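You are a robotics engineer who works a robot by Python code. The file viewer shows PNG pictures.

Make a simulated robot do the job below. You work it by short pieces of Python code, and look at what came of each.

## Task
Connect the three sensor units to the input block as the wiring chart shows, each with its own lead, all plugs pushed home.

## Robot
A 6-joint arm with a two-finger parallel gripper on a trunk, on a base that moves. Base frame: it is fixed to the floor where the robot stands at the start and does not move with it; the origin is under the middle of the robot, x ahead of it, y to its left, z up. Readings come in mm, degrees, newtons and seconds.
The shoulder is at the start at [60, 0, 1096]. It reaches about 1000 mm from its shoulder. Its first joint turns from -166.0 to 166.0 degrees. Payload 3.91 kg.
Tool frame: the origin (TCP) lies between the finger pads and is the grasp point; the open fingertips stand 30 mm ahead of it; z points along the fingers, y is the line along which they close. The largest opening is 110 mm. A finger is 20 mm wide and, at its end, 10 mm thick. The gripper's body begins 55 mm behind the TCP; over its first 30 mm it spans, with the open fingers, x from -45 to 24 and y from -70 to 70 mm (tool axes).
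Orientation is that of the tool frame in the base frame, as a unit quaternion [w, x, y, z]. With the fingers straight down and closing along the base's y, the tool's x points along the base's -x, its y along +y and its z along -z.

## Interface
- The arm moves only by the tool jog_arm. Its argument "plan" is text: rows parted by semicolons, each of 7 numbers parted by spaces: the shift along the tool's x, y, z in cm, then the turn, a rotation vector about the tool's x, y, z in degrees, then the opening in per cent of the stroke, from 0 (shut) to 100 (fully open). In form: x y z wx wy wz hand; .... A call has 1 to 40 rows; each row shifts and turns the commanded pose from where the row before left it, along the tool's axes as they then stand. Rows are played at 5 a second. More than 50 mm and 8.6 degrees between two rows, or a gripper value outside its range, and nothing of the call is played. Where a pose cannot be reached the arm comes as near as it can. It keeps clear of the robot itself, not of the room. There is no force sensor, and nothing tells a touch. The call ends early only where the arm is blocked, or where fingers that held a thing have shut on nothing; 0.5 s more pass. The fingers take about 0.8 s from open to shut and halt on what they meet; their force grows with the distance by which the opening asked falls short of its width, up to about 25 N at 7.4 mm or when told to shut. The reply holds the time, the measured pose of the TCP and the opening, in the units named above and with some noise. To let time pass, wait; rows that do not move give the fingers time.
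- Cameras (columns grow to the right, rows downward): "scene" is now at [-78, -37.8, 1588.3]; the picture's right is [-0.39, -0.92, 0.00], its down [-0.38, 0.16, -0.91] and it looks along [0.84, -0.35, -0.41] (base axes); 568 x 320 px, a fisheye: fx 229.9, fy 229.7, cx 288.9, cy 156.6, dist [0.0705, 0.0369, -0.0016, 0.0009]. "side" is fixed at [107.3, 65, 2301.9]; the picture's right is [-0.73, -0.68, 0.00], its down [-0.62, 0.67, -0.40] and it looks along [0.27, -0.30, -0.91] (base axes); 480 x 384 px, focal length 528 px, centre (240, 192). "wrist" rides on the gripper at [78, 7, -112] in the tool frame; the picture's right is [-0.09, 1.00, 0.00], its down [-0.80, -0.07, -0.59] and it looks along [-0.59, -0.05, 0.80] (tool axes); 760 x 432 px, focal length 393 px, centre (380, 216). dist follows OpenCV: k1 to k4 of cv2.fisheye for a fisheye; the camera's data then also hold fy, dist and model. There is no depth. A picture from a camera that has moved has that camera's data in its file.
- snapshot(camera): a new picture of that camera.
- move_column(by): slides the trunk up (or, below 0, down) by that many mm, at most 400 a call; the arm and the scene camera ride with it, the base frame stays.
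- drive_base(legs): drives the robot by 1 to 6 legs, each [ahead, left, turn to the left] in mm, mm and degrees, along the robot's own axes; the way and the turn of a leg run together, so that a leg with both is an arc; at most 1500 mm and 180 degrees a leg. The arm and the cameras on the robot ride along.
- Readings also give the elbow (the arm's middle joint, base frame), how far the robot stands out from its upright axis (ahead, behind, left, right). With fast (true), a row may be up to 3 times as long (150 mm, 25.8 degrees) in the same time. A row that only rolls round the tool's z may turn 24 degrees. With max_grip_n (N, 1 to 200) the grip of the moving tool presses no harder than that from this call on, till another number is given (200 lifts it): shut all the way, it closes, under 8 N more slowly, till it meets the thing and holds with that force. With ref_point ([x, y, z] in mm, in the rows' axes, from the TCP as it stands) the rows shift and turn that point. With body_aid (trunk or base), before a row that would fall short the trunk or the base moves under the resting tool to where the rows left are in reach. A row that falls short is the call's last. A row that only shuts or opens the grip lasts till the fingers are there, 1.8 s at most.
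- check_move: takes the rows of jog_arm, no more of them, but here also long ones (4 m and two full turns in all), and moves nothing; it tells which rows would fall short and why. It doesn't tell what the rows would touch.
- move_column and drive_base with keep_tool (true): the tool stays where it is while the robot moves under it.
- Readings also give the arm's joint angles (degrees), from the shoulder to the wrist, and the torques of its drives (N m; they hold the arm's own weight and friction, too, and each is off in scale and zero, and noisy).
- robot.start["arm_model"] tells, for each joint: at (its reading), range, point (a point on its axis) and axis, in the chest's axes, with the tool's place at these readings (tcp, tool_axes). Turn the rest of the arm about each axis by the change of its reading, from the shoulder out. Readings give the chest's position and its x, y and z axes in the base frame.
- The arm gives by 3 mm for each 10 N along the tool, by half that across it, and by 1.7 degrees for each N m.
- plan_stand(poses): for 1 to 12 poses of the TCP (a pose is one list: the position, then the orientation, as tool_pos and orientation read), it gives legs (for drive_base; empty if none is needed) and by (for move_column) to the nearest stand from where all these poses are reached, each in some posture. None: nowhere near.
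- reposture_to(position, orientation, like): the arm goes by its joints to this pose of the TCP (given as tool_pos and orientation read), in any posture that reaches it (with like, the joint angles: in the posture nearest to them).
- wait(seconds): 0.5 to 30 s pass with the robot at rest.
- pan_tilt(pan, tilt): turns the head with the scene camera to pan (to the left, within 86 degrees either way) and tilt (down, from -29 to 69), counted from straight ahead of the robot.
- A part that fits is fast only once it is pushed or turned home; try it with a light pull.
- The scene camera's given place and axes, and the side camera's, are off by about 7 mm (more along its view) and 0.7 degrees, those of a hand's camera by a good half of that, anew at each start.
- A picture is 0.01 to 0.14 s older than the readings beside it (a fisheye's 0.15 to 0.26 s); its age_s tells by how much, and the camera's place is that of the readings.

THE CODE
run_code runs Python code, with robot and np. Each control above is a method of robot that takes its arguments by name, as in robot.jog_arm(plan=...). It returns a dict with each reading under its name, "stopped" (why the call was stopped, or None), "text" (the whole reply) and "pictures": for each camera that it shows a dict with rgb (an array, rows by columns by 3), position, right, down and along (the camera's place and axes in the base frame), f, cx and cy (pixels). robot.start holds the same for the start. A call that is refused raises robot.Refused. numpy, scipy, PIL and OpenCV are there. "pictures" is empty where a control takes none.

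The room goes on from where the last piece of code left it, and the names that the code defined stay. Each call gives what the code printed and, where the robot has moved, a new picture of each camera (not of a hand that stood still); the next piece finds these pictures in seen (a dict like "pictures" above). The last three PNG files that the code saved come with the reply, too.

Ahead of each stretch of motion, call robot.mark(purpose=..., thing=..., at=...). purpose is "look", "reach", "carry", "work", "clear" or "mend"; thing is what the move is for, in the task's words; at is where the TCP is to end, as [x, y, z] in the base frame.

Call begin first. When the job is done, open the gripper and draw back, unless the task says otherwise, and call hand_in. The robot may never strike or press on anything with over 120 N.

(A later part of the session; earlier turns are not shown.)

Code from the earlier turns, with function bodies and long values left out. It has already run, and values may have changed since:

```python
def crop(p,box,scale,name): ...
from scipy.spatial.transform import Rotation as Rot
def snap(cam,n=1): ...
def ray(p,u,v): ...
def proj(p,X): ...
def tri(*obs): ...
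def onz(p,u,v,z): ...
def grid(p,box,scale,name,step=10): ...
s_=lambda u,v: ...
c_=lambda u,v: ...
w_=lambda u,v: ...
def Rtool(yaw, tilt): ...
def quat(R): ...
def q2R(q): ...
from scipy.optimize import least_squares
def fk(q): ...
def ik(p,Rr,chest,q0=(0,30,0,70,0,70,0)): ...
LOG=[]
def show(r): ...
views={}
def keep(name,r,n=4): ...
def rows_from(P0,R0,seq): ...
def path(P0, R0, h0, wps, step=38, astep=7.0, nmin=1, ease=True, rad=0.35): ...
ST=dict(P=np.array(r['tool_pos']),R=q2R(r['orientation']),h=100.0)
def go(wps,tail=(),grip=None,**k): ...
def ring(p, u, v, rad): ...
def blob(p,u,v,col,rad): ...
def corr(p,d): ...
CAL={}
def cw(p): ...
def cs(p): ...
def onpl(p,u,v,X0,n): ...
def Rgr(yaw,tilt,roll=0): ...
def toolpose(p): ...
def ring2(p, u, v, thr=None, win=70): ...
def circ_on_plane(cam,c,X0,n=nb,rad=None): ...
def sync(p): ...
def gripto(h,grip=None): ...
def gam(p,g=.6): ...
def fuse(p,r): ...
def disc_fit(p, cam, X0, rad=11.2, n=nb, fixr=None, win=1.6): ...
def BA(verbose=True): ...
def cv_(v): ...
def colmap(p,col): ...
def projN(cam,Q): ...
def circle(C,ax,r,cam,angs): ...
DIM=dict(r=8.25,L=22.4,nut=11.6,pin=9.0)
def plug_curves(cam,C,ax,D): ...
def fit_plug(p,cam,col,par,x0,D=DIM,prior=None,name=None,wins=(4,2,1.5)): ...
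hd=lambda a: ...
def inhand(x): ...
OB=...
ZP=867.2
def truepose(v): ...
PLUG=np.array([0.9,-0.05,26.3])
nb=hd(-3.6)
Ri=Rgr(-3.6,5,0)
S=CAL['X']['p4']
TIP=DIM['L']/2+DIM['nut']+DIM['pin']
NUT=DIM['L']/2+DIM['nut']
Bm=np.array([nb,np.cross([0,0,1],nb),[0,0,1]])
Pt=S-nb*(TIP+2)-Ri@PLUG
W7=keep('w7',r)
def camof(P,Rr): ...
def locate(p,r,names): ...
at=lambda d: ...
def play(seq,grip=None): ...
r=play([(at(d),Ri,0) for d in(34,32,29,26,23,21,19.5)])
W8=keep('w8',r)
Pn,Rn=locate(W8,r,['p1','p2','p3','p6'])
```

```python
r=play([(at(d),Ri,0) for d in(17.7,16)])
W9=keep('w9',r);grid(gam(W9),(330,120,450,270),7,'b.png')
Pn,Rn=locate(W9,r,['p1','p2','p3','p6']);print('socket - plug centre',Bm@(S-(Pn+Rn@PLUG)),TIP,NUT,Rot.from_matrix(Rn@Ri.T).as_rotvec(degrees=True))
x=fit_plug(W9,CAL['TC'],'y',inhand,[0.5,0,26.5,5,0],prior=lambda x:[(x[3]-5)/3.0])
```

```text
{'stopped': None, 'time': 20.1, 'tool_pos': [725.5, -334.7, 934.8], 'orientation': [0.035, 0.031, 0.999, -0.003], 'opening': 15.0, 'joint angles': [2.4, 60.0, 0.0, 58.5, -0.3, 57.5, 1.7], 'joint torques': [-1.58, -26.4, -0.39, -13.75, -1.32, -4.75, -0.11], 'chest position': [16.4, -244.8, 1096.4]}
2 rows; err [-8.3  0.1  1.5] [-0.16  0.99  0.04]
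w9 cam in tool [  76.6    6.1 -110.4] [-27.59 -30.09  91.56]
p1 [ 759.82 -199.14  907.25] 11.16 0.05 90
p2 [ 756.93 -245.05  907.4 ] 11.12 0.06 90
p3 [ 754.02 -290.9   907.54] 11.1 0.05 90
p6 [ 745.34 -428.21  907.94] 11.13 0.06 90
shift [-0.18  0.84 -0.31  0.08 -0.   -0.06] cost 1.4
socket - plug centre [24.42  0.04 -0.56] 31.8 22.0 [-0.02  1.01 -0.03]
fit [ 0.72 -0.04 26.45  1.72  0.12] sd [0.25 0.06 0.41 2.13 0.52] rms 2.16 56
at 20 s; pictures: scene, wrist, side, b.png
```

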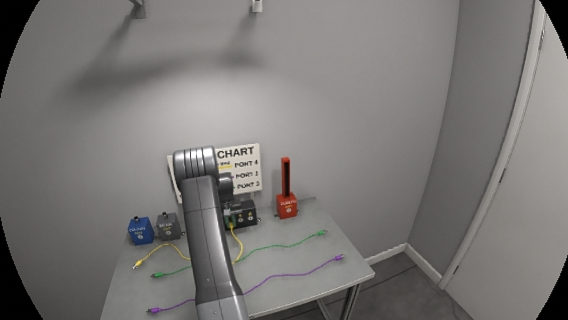

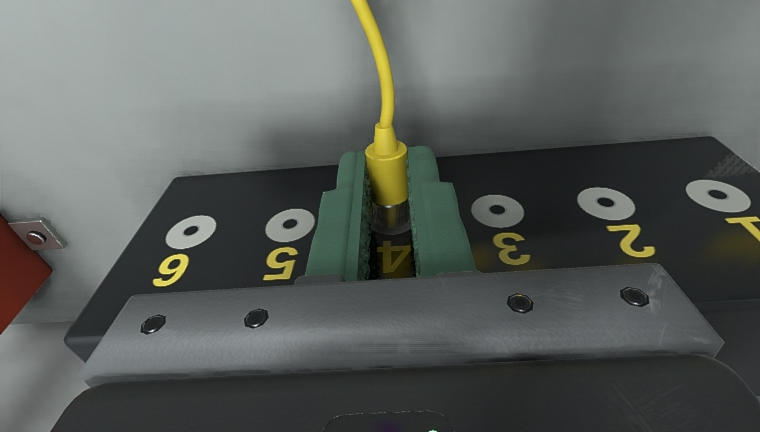

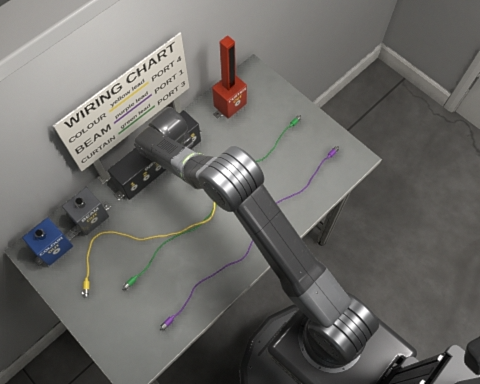

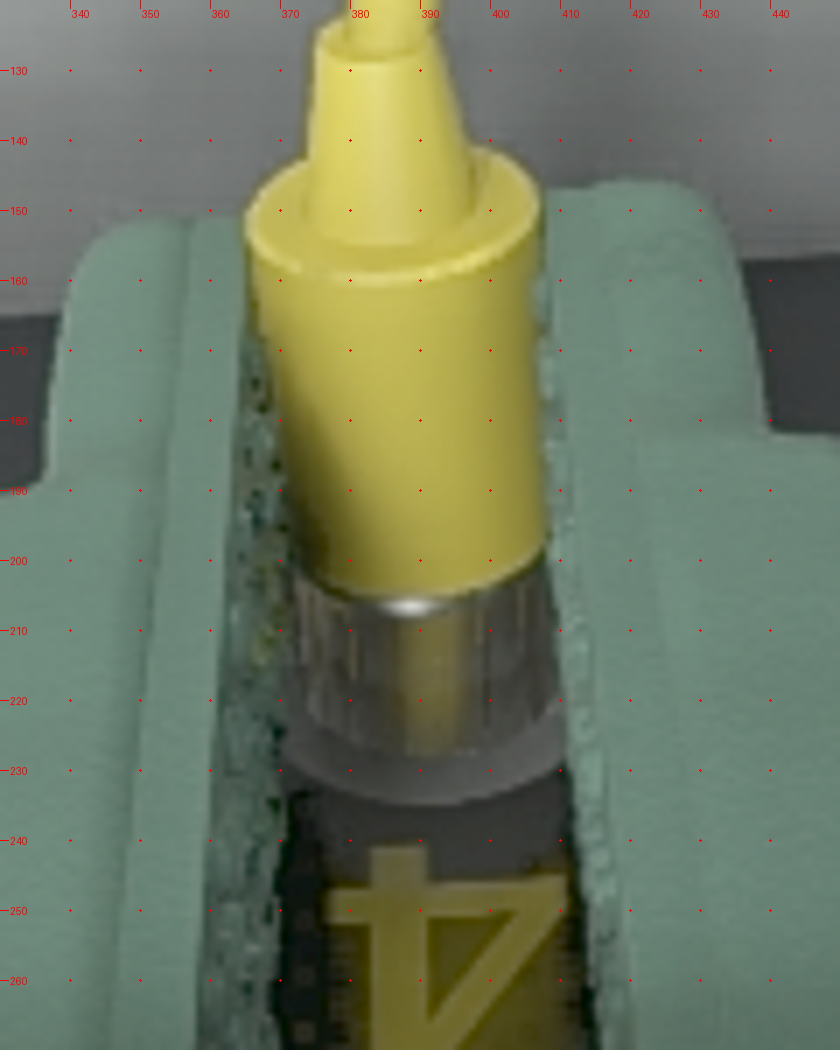

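```python
robot.mark(purpose='work',thing='yellow plug in port 4, light pull',at=at(25).round().tolist())
r=play([(at(17.2),Ri,0)])
W10=keep('w10',r)
Pn,Rn=locate(W10,r,['p1','p2','p3','p6']);print('socket - plug centre',Bm@(S-(Pn+Rn@PLUG)),TIP,NUT,Rot.from_matrix(Rn@Ri.T).as_rotvec(degrees=True))
```

```text
{'stopped': None, 'time': 20.5, 'tool_pos': [725.6, -334.7, 934.8], 'orientation': [0.034, 0.032, 0.999, -0.003], 'opening': 15.0, 'joint angles': [2.4, 60.1, 0.0, 58.5, -0.3, 57.6, 1.7], 'joint torques': [0.27, -27.02, -0.45, -12.81, -1.22, -4.14, -0.15], 'chest position': [16.5, -244.8, 1096.4]}
1 rows; err [-7.  -0.   1.5] [-0.15  1.11 -0.08]
w10 cam in tool [  77.1    5.8 -110.1] [-27.76 -30.17  91.4 ]
p1 [ 759.82 -199.17  907.28] 11.16 0.02 90
p2 [ 756.92 -245.1   907.41] 11.12 0.06 90
p3 [ 754.02 -290.95  907.5 ] 11.09 0.06 90
p6 [ 745.34 -428.29  907.86] 11.12 0.06 90
shift [-0.15  0.9  -0.31  0.06 -0.   -0.06] cost 1.3
socket - plug centre [24.4   0.01 -0.55] 31.8 22.0 [-0.03  1.04 -0.07]
at 21 s; pictures: scene, wrist, side
```

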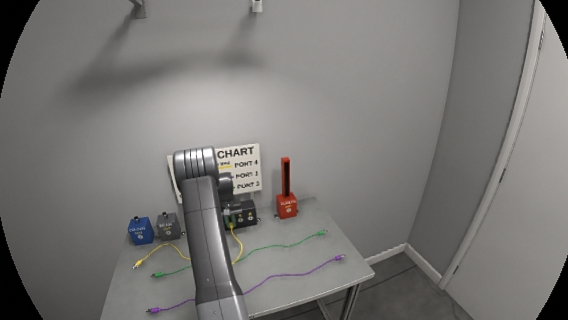

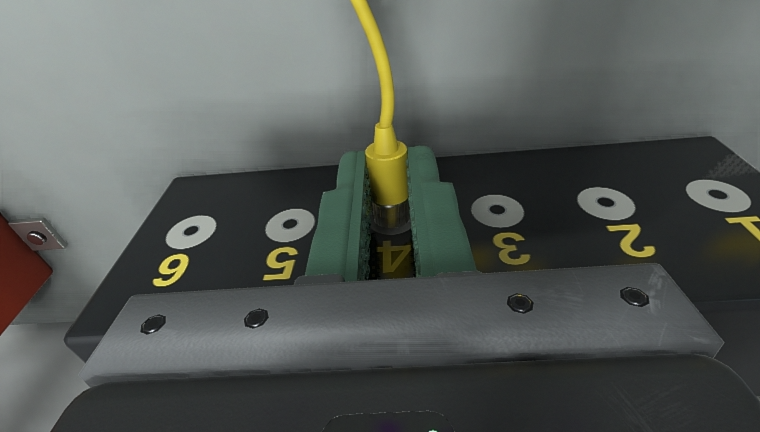

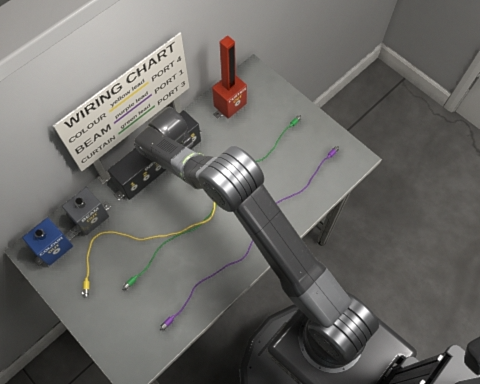

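```python
r=play([(at(d),Ri,0) for d in(21,24.5,26.8)])
W11=keep('w11',r);grid(gam(W11),(330,120,450,270),7,'b.png')
Pn,Rn=locate(W11,r,['p1','p2','p3','p6']);print('socket - plug centre',Bm@(S-(Pn+Rn@PLUG)),TIP,NUT,Rot.from_matrix(Rn@Ri.T).as_rotvec(degrees=True))
S1=snap('side',6);grid(S1,(50,200,200,340),7,'c.png')
```

```text
{'stopped': None, 'time': 21.3, 'tool_pos': [724.8, -334.6, 934.2], 'orientation': [0.045, 0.032, 0.998, -0.002], 'opening': 15.0, 'joint angles': [2.4, 59.0, 0.0, 60.5, -0.5, 55.1, 1.8], 'joint torques': [0.82, -25.07, -0.45, -4.49, -0.39, 0.87, -0.16], 'chest position': [18.5, -245.1, 1096.4]}
3 rows; err [ 1.8 -0.5  0.9] [-0.07 -0.16 -0.08]
w11 cam in tool [  77.7    8.3 -108.8] [-27.57 -30.24  91.34]
p1 [ 759.92 -197.54  906.33] 11.19 0.06 90
p2 [ 757.01 -243.64  906.4 ] 11.16 0.06 90
p3 [ 754.1  -289.65  906.39] 11.13 0.05 90
p6 [ 745.39 -427.41  906.51] 11.15 0.06 90
shift [ 0.15 -0.27  0.43 -0.03 -0.   -0.06] cost 0.6
socket - plug centre [24.56  0.02  0.04] 31.8 22.0 [-0.13 -0.18 -0.06]
at 21 s; pictures: scene, wrist, side, b.png, c.png
```

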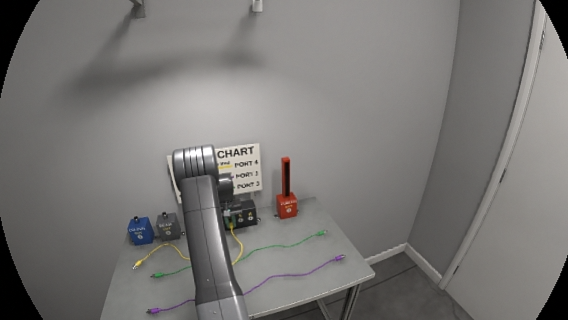

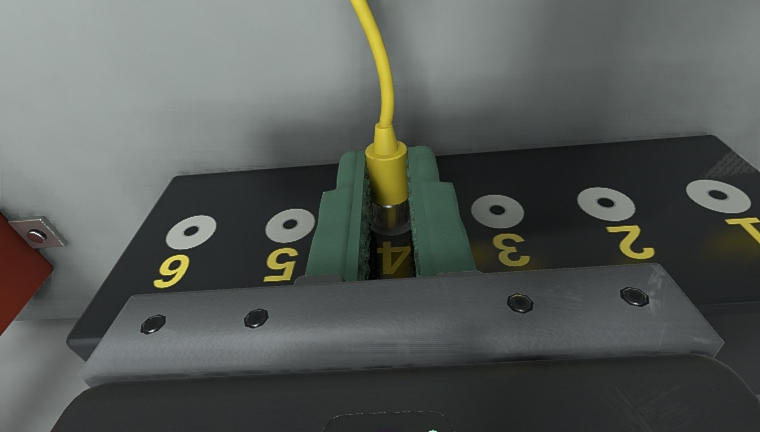

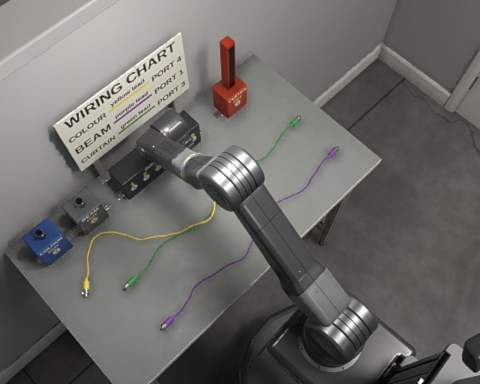

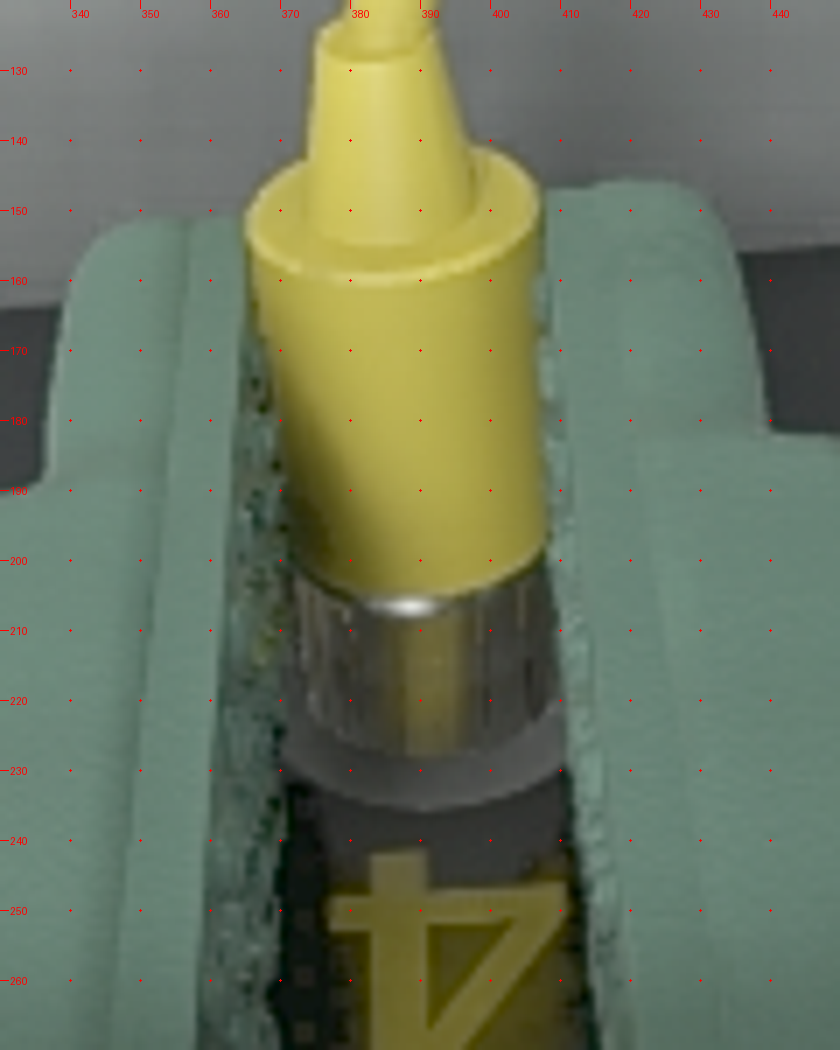

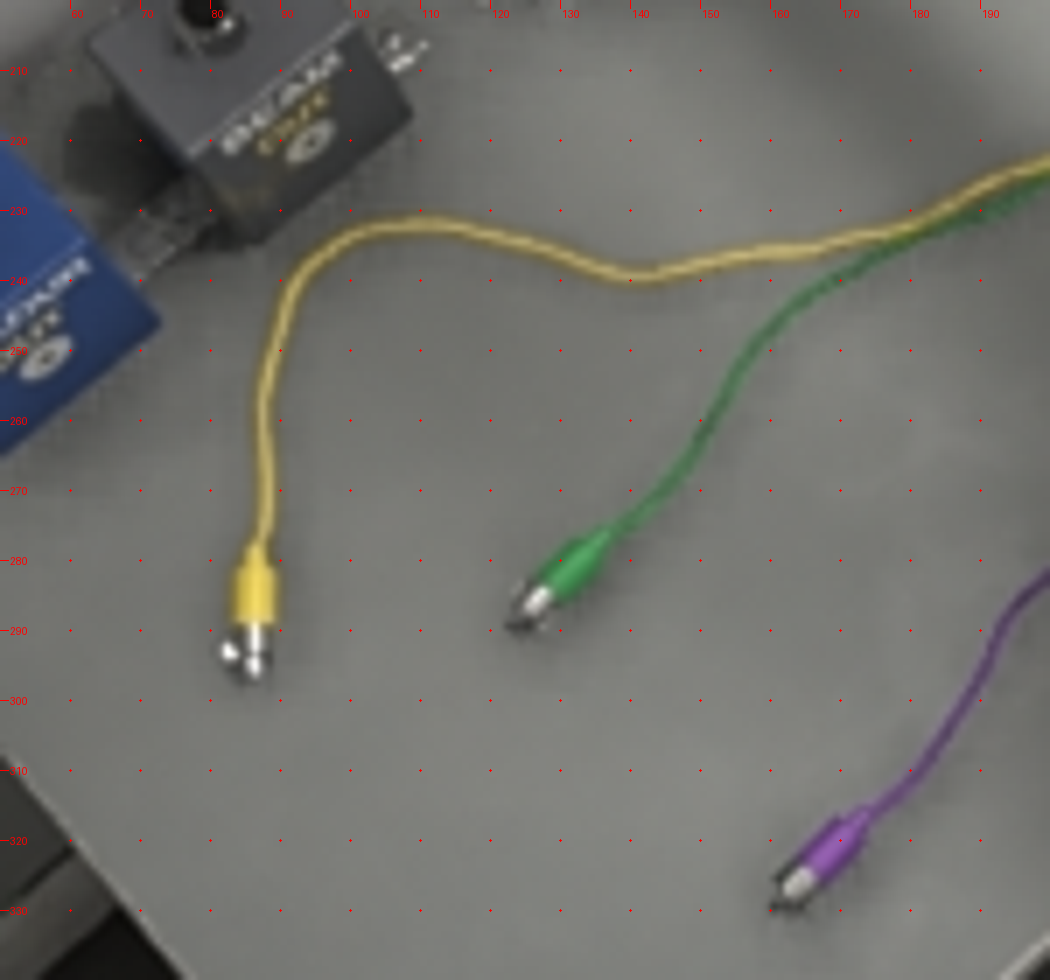

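```python
def plug_from_side(p,back,front,mid):
    a,b,c=[onz(cs(p),*uv,ZP) for uv in(back,front,mid)];return c,float(np.degrees(np.arctan2(*(b-a)[[1,0]])))
Cy,yawy=plug_from_side(S1,(86.7,277),(86.3,296),(86.4,285));print(Cy,yawy)
robot.mark(purpose='clear',thing='yellow plug in port 4',at=(at(35)+[0,0,35]).round().tolist())
r=gripto(24)
Pup=at(35)+[0,0,40]
robot.mark(purpose='reach',thing='yellow lead, other plug',at=[660,-150,1000])
r=go([(Pup,Ri,24),((660,-150,1000),Rgr(45,12),26)])
W12=keep('w12',r);crop(W12,(0,0,760,432),2,'a.png')
S2=snap('side',6);crop(S2,(90,100,250,240),7,'c.png')
```

```text
[659.31  83.61 867.2 ] 137.951597665782
{'stopped': None, 'time': 22.6, 'tool_pos': [723.1, -334.3, 932.2], 'orientation': [0.046, 0.032, 0.998, -0.002], 'opening': 26.0, 'joint angles': [2.4, 58.9, 0.0, 61.1, -0.4, 54.7, 1.7], 'joint torques': [0.38, -26.1, -0.32, -6.72, -0.8, -0.18, -0.13], 'chest position': [18.1, -245.0, 1096.5]}
{'stopped': None, 'time': 25.7, 'tool_pos': [660.5, -150.0, 1001.0], 'orientation': [0.098, -0.381, 0.919, 0.038], 'opening': 28.9, 'joint angles': [-13.0, 45.4, 0.0, 74.8, 7.9, 49.6, -36.2], 'joint torques': [0.27, -22.46, -0.66, -6.59, -0.74, -0.21, -0.1], 'chest position': [18.1, -242.8, 1096.4]}
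10 rows; err [0.5 0.  1. ] [-0.15 -0.24  0.01]
w12 cam in tool [  78.2    6.9 -108.7] [-27.52 -30.21  91.59]
at 26 s; pictures: scene, wrist, side, a.png, c.png
```

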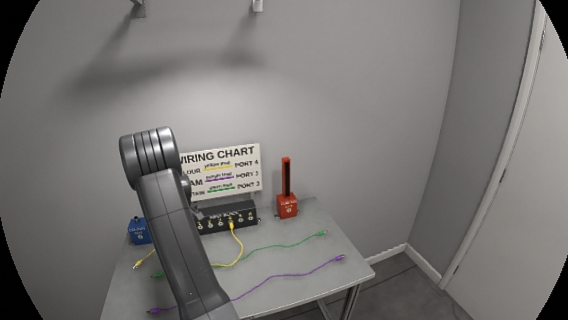

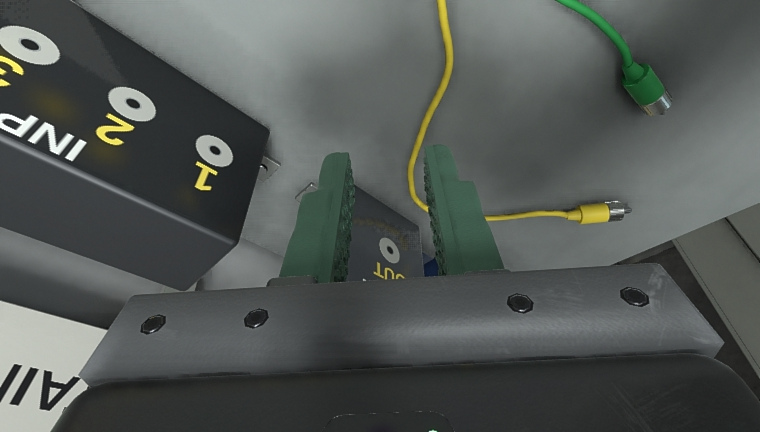

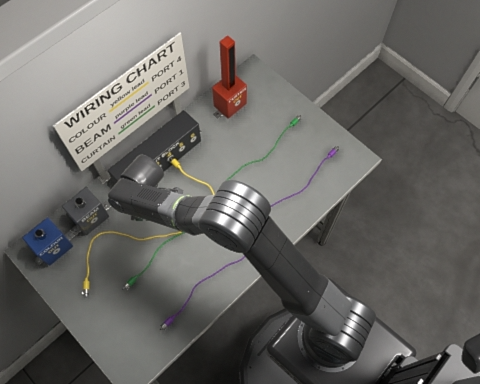

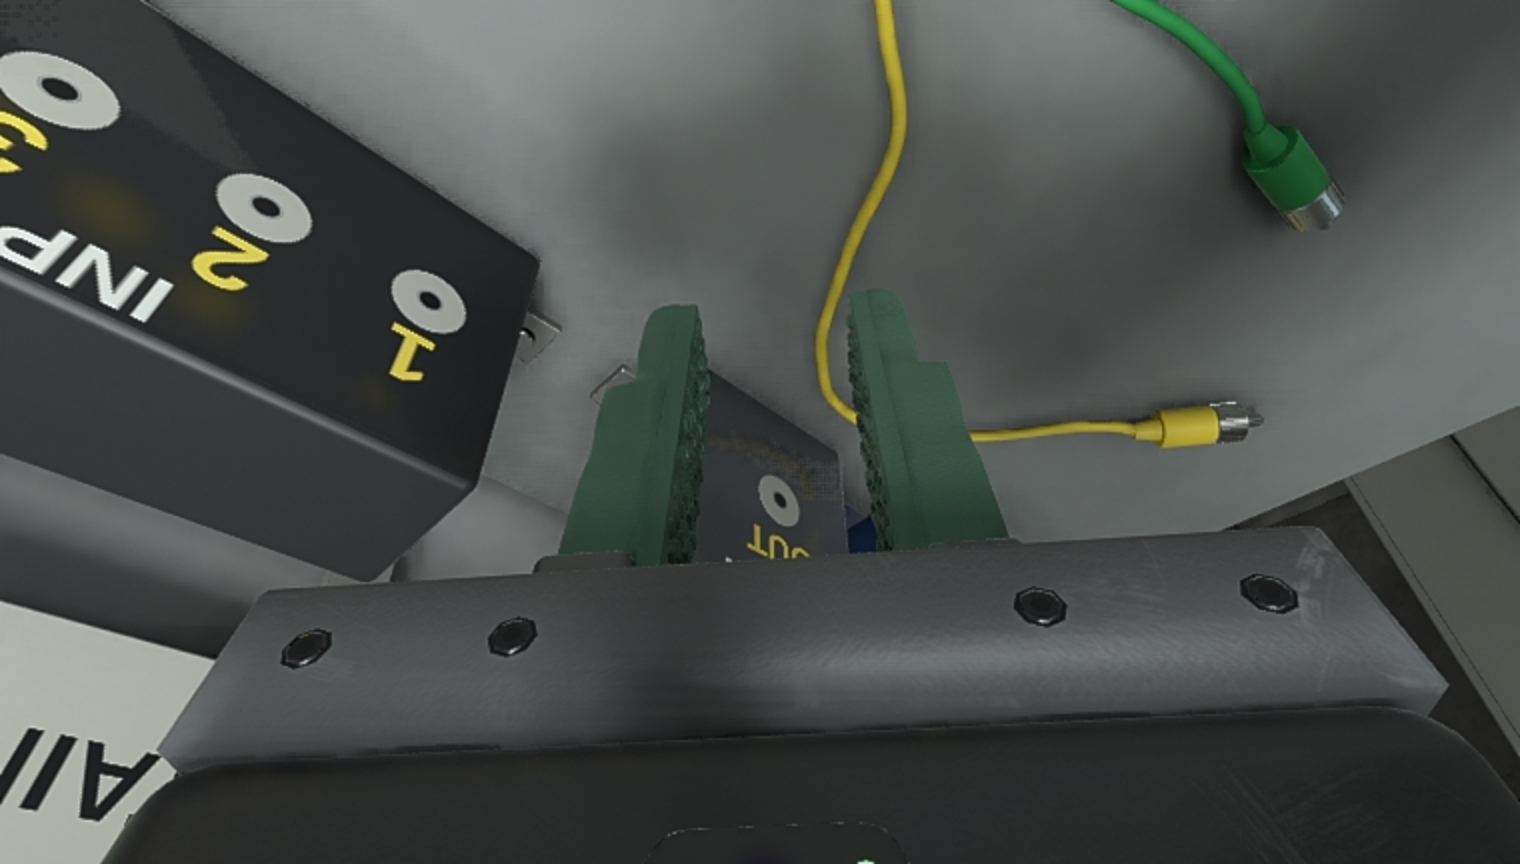

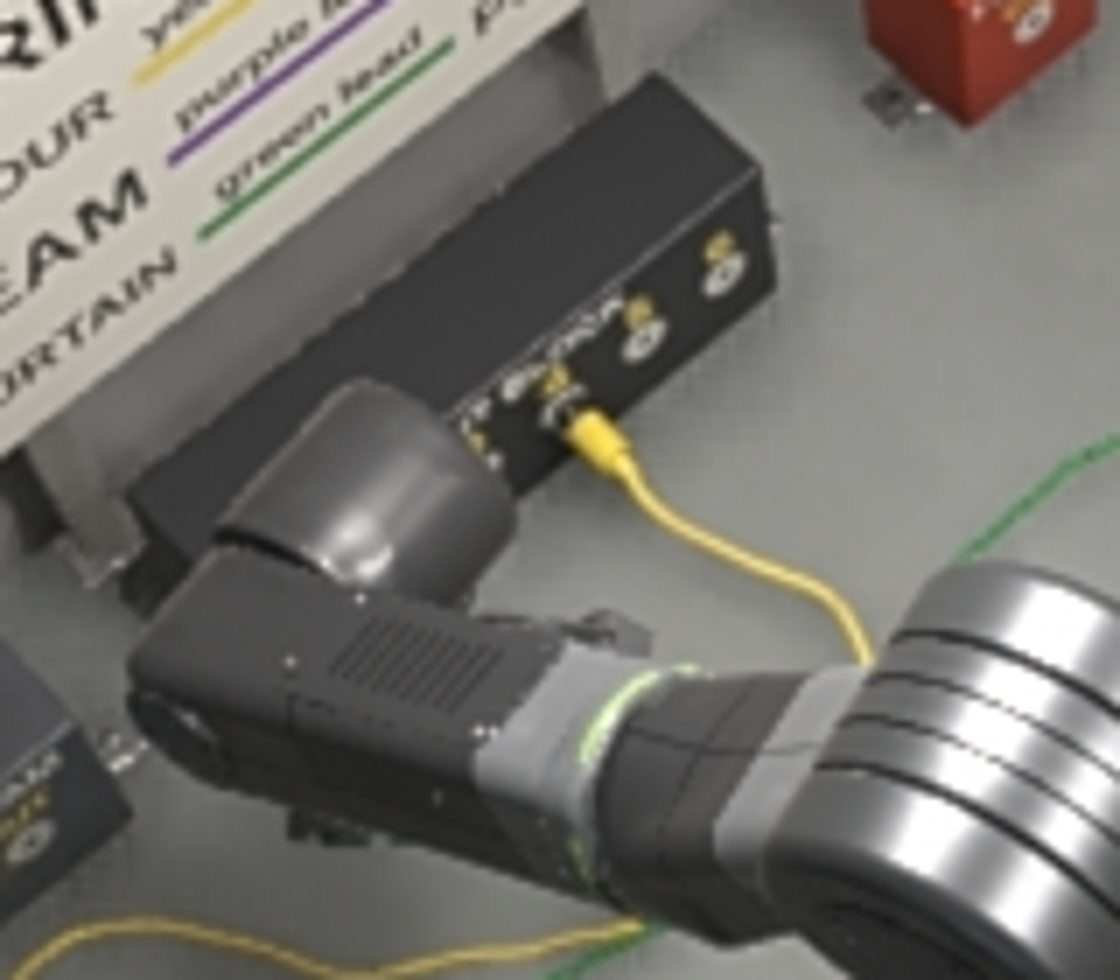

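```python
def add_discs(v,names):
    global OB
    for n in names:
        o=disc_fit(views[v],cv_(v),CAL['X'][n]);print(v,n,o[0],round(o[1],2),round(o[2],2),o[3])
        if abs(o[1]-11.1)<.5 and o[2]<.2: OB=[q for q in OB if q[:2]!=(n,v)]+[(n,v,*o[4],.3)]
add_discs('w12',['p1','p2','p3','beam']);add_discs('w7',['p1','p2','p3','p6'])
BA()
def ontable(p,cam,col,C,yaw,name=None,wins=(8,4,2,1.5)):
    x=fit_plug(p,cam,col,lambda x:(np.array([x[0],x[1],x[3]]),hd(x[2]),DIM),[C[0],C[1],yaw,ZP],prior=lambda x:[(x[3]-ZP)/.3],name=name,wins=wins);return np.array([x[0],x[1],x[3]]),x[2]
c=cv_('w12');Cy,yawy=ontable(W12,c,'y',onz(c,594,213.5,ZP),yawy)
Cg,yawg=ontable(W12,c,'g',onz(c,644,84,ZP),90)
ST['P'],ST['R']=truepose('w12')
Rg=Rgr(yawy,5);Ph=Cy-Rg[:,2]*(25+40)
robot.mark(purpose='reach',thing='yellow lead, other plug',at=Ph.round().tolist())
r=go([(Ph+[0,-20,40],Rgr(yawy-8,6),25),(Ph,Rg,25)])
W13=keep('w13',r);Pn,Rn=fuse(W13,r)
Cy,yawy=ontable(W13,camof(Pn,Rn),'y',Cy,yawy,'b.png')
```

```text
w12 p1 [ 759.95 -197.06  906.25] 11.2 0.07 90
w12 p2 [ 757.05 -242.97  906.23] 11.17 0.06 90
w12 p3 [ 754.15 -288.87  906.21] 11.15 0.1 90
w12 beam [768.67 -52.98 906.73] 11.08 0.14 90
w7 p1 [ 759.79 -199.69  908.1 ] 11.0 0.06 90
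w7 p2 [ 756.93 -244.99  908.15] 10.98 0.06 90
w7 p3 [ 754.06 -290.27  908.13] 10.99 0.06 90
w7 p6 [ 745.48 -426.01  908.2 ] 11.0 0.06 90
cost 38.2 dw [-2.96 -2.24 -1.76  0.03 -0.09 -0.06] [0.19 0.47 0.59 0.09 0.06 0.06] fg [-0.38 -0.29] ds [-0.2 -0.6  7.7  0.1  0.2  0.3]
GL [576.   -6.8 866.3] [1.3 0.9 1.2]
GR [ 573.6 -700.6  866.3] [0.6 1.1 1.2]
PL [422.4   0.6 866.4] [0.9 0.7 1.2]
PR [ 415.9 -695.2  866.3] [2.  2.3 1.2]
YL [661.1  48.5 866.3] [1.4 0.8 1.2]
YR [ 683.8 -645.7  866.3] [0.4 0.7 1.2]
beam [769. -53. 908.] [1.5 1.4 1.7]
colour [776.4  77.  906.6] [2.6 1.9 3.1]
curt [ 734.6 -614.6  906.6] [0.8 0.8 1.3]
p1 [ 761.2 -197.4  906.6] [0.7 0.4 0.9]
p2 [ 758.3 -243.5  906.6] [0.6 0.3 0.9]
p3 [ 755.3 -289.6  906.6] [0.6 0.3 0.9]
p4 [ 752.4 -335.8  906.5] [0.6 0.3 0.9]
p5 [ 749.5 -381.9  906.6] [0.6 0.4 0.9]
p6 [ 746.6 -428.   906.5] [0.6 0.5 0.9]
{'w0': [-0.42, 0.4, -0.38, -0.08, 0.06, -0.02], 'w1': [-0.17, -0.26, -0.69, 0.02, -0.06, 0.03], 'w12': [-0.29, 0.79, -1.03, -0.02, -0.01, -0.04], 'w2': [0.82, 0.43, -0.33, 0.04, 0.05, 0.02], 'w3': [-0.45, 0.58, -0.38, -0.03, -0.02, 0.0], 'w4': [0.73, 1.44, -0.16, -0.03, 0.05, 0.03], 'w6': [-0.19, 0.27, 0.7, -0.02, -0.12, -0.02], 'w7': [-0.07, -0.38, -1.12, -0.01, -0.04, -0.01]}
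fit [659.72  85.27 137.27 867.1 ] sd [0.11 0.42 0.83 0.3 ] rms 0.57 60
fit [577.52  -7.45  89.12 868.04] sd [0.04 0.51 0.3  0.52] rms 0.75 60
{'stopped': None, 'time': 29.2, 'tool_pos': [661.4, 81.5, 929.9], 'orientation': [-0.014, 0.93, -0.364, -0.042], 'opening': 28.9, 'joint angles': [-33.0, 63.9, 0.0, 49.7, 5.2, 67.8, -106.2], 'joint torques': [0.18, -28.53, -0.5, -6.68, -0.73, -0.12, -0.07], 'chest position': [17.1, -244.4, 1095.5]}
15 rows; err [-2.5  0.1 -2. ] [-0.14  0.23 -0.01]
w13 cam in tool [  78.2    4.9 -109.8] [-27.48 -30.04  91.38]
fit [659.71  84.37 137.37 868.22] sd [0.15 0.14 0.28 0.34] rms 0.78 60
at 29 s; pictures: scene, wrist, side, b.png
```

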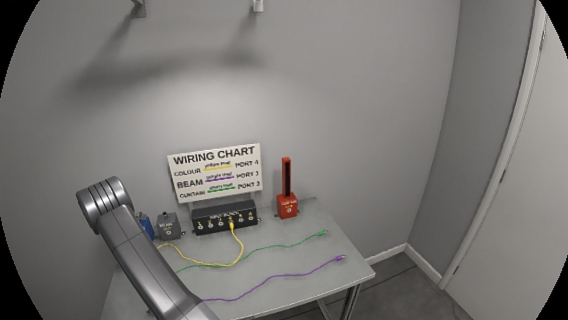

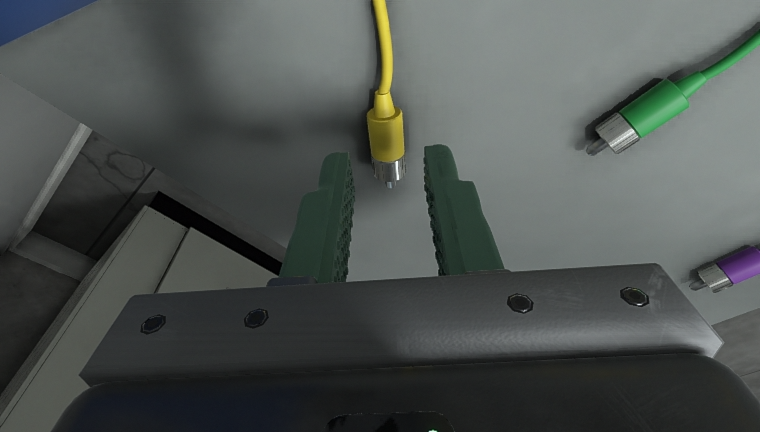

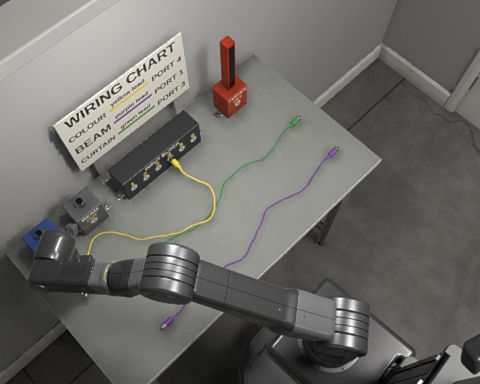

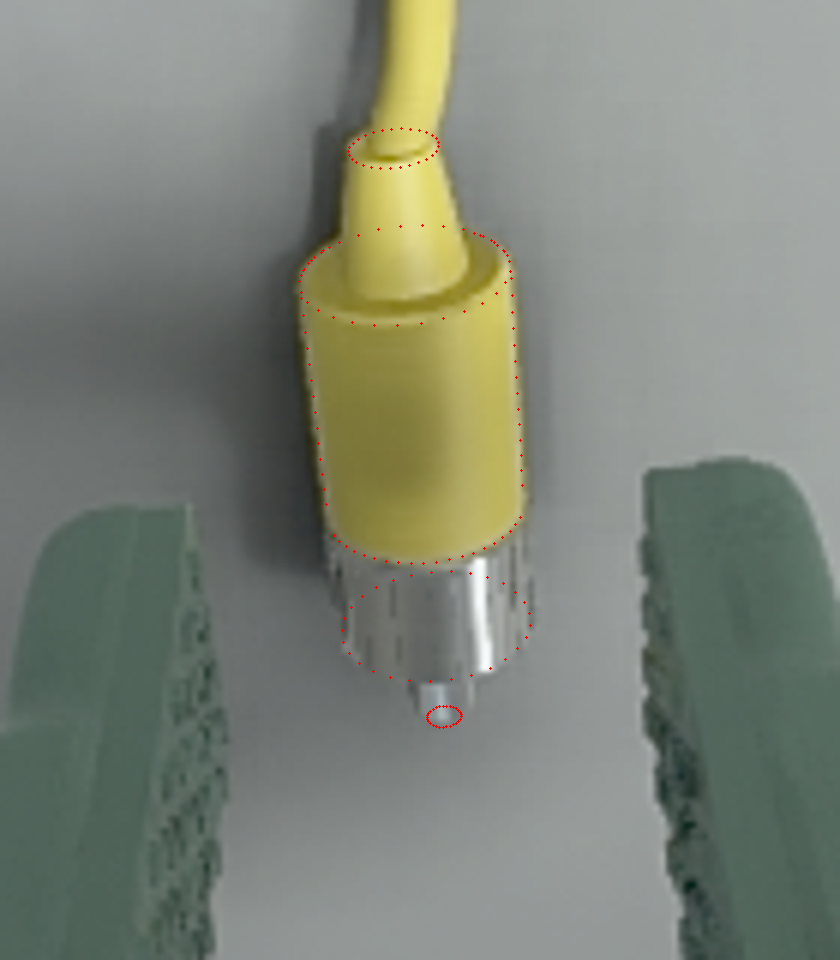

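```python
def grasp(C,yaw,tilt,thing,name,col,zt=24.7):
    Rg=Rgr(yaw,tilt);Pg=C-Rg[:,2]*zt
    robot.mark(purpose='reach',thing=thing,at=Pg.round().tolist())
    go([(Pg,Rg,ST['h'])],step=14);r=gripto(0)
    p=keep(name,r,3);x=fit_plug(p,CAL['TC'],col,inhand,[0,0,zt,tilt,0],prior=lambda x:[(x[3]-tilt)/1.0],name='g.png');return r,Rg,x
ST['P'],ST['R']=Pn,Rn
r,Rg,x=grasp(Cy,yawy,5,'yellow lead, other plug','w14','y')
assert 13.5<r['opening']<17 and abs(x[0])<4 and 21<x[2]<28.5
PLUG=x[:3].copy();Ri=Rgr(-3.6,5);S=CAL['X']['colour']
robot.mark(purpose='carry',thing='yellow plug to COLOUR unit',at=at(TIP+17).round().tolist())
r=go([(ST['P']+[-4,4,45],Rgr(yawy-6,5),0),((625,105,952),Rgr(75,5),0),((660,86,942),Rgr(3,5),0),(at(TIP+17),Ri,0)],step=30)
W15=keep('w15',r);Pn,Rn=fuse(W15,r);crop(gam(W15,.8),(0,0,760,432),2,'a.png')
x=fit_plug(W15,CAL['TC'],'y',inhand,x,prior=lambda x:[(x[3]-5)/1.0],name='b.png')
print(disc_fit(W15,camof(Pn,Rn),S))
```

```text
{'stopped': None, 'time': 30.5, 'tool_pos': [660.0, 83.2, 894.8], 'orientation': [-0.015, 0.93, -0.364, -0.041], 'opening': 28.9, 'joint angles': [-33.0, 66.7, 0.0, 50.0, 5.4, 64.6, -106.4], 'joint torques': [0.48, -27.32, -0.49, -7.11, -0.81, 0.05, -0.12], 'chest position': [17.1, -244.4, 1095.5]}
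4 rows; err [-1.3  0.3  2. ] [-0.08  0.08 -0.11]
{'stopped': None, 'time': 31.0, 'tool_pos': [660.7, 83.6, 893.8], 'orientation': [-0.015, 0.93, -0.364, -0.041], 'opening': 15.0, 'joint angles': [-33.0, 66.8, 0.0, 49.8, 5.3, 64.8, -106.3], 'joint torques': [0.38, -27.94, -0.42, -6.67, -0.79, -0.12, -0.09], 'chest position': [17.2, -244.3, 1095.4]}
w14 cam in tool [  78.6    7.3 -111. ] [-27.73 -29.97  91.45]
fit [-1.29  0.05 26.8   2.5  -0.57] sd [0.27 0.04 0.44 1.51 0.37] rms 2.13 60
{'stopped': 'stopped in row 5: the held thing left the tool; the commanded pose is now the measured one', 'time': 32.2, 'tool_pos': [650.5, 92.3, 941.3], 'orientation': [-0.021, 0.855, -0.517, -0.037], 'opening': 0.3, 'joint angles': [-34.1, 61.4, 0.0, 52.7, 5.4, 65.4, -85.6], 'joint torques': [0.53, -26.92, -0.42, -7.27, -0.89, -0.14, -0.07], 'chest position': [16.9, -244.3, 1095.4]}
24 rows; err [-73.6  12.    8.2] [ -0.04   0.22 121.28]
w15 cam in tool [  78.5    7.4 -111.1] [-27.5  -30.29  91.42]
fit [-1.29  0.05 26.8   5.   -0.57] sd [0. 0. 0. 1. 0.] rms 0.0 0
(array([776.43,  77.63, 906.67]), np.float64(11.242585603837247), np.float64(0.024290277174413788), 38, array([34.14, -8.17]))
at 32 s; pictures: scene, wrist, side, g.png, a.png, b.png
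```

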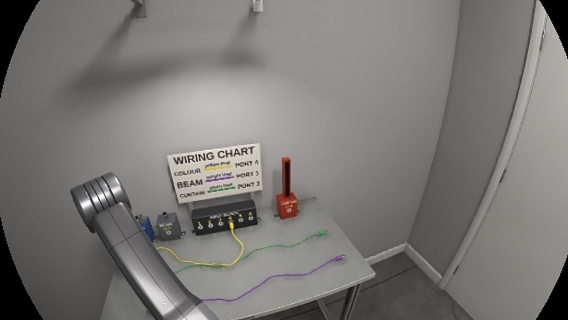

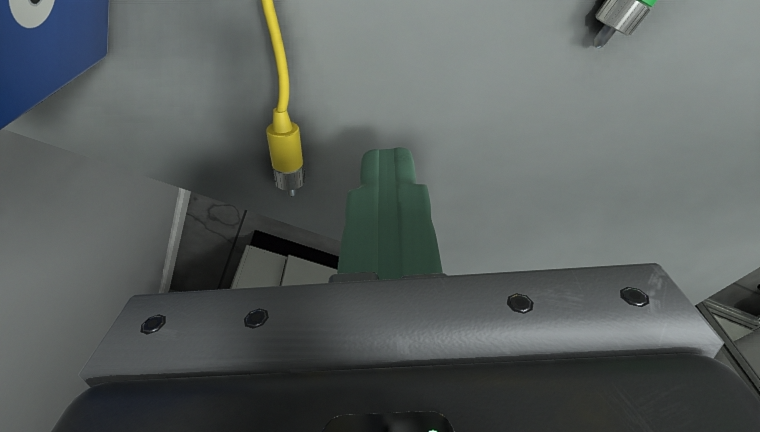

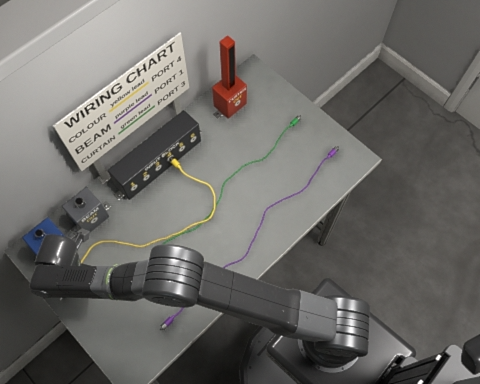

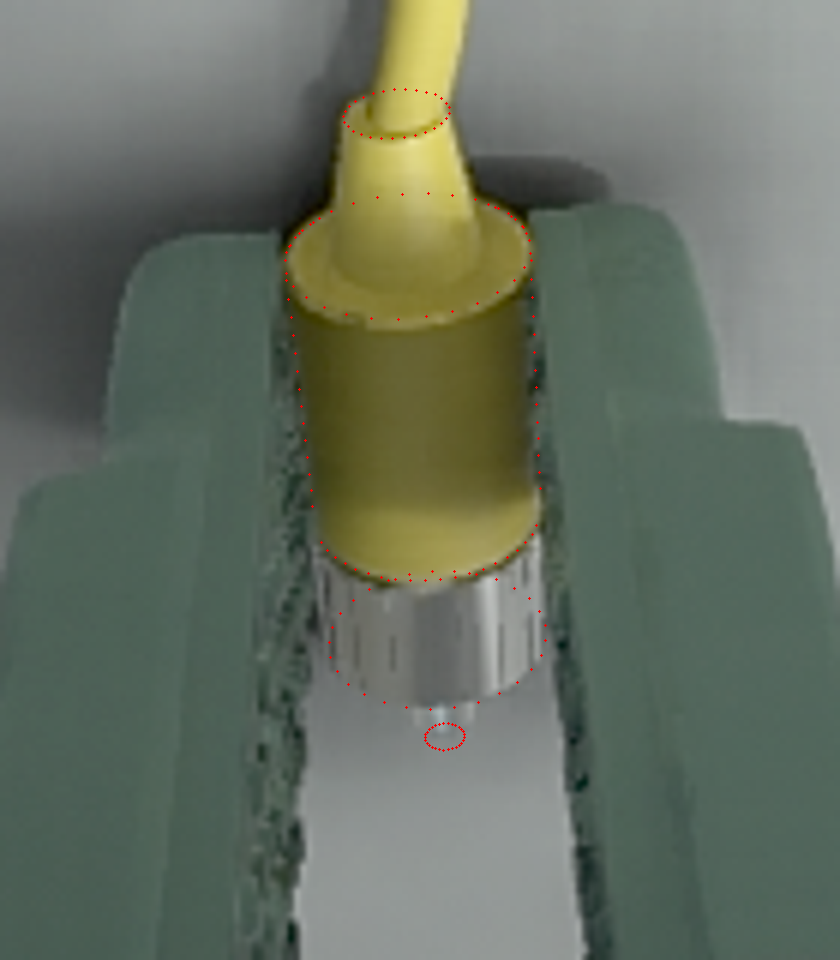

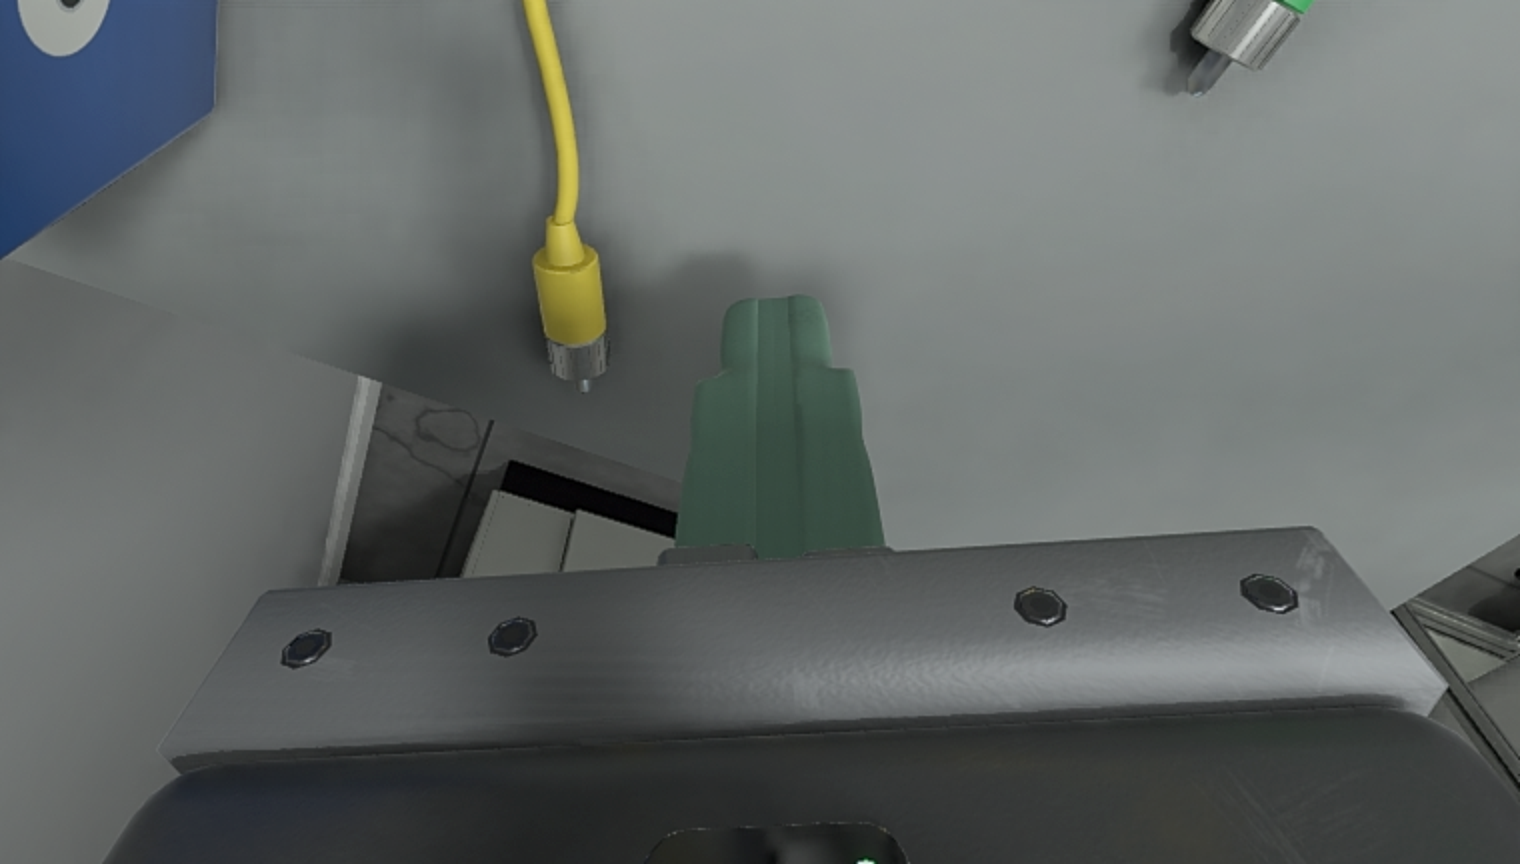

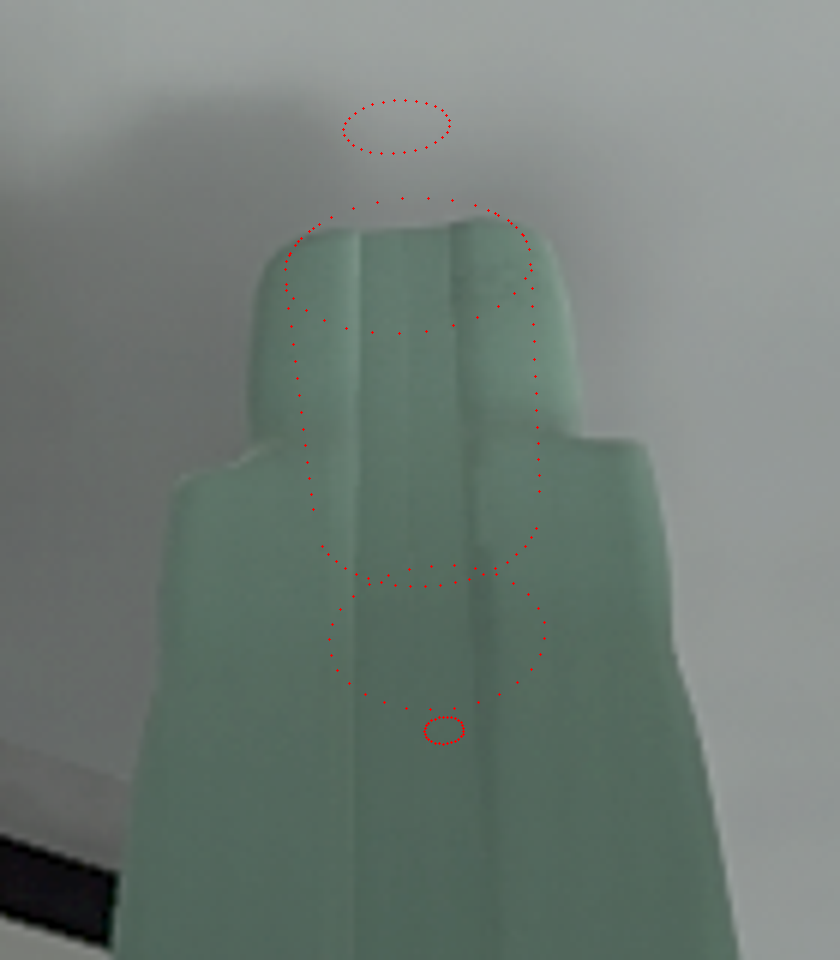

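```python
ST.update(P=Pn,R=Rn,h=0)
c=camof(Pn,Rn);a,b=onz(c,283,129,ZP),onz(c,292.5,193,ZP);yawy=np.degrees(np.arctan2(*(b-a)[[1,0]]))
Cy,yawy=ontable(W15,c,'y',onz(c,285.5,149,ZP),yawy,'b.png');print(Pn,Cy,yawy)
add_discs('w15',['colour'])
grid(gam(views['w14']),(330,110,450,250),7,'a.png');grid(W15,(570,0,670,60),10,'c.png')
```

```text
fit [691.65 128.83 110.41 867.35] sd [0.03 0.18 0.3  0.26] rms 0.41 60
[650.52  91.98 941.07] [691.65 128.83 867.35] 110.41032255633434
w15 colour [776.41  77.33 906.63] 11.22 0.02 38
at 32 s; pictures: b.png, a.png, c.png
```

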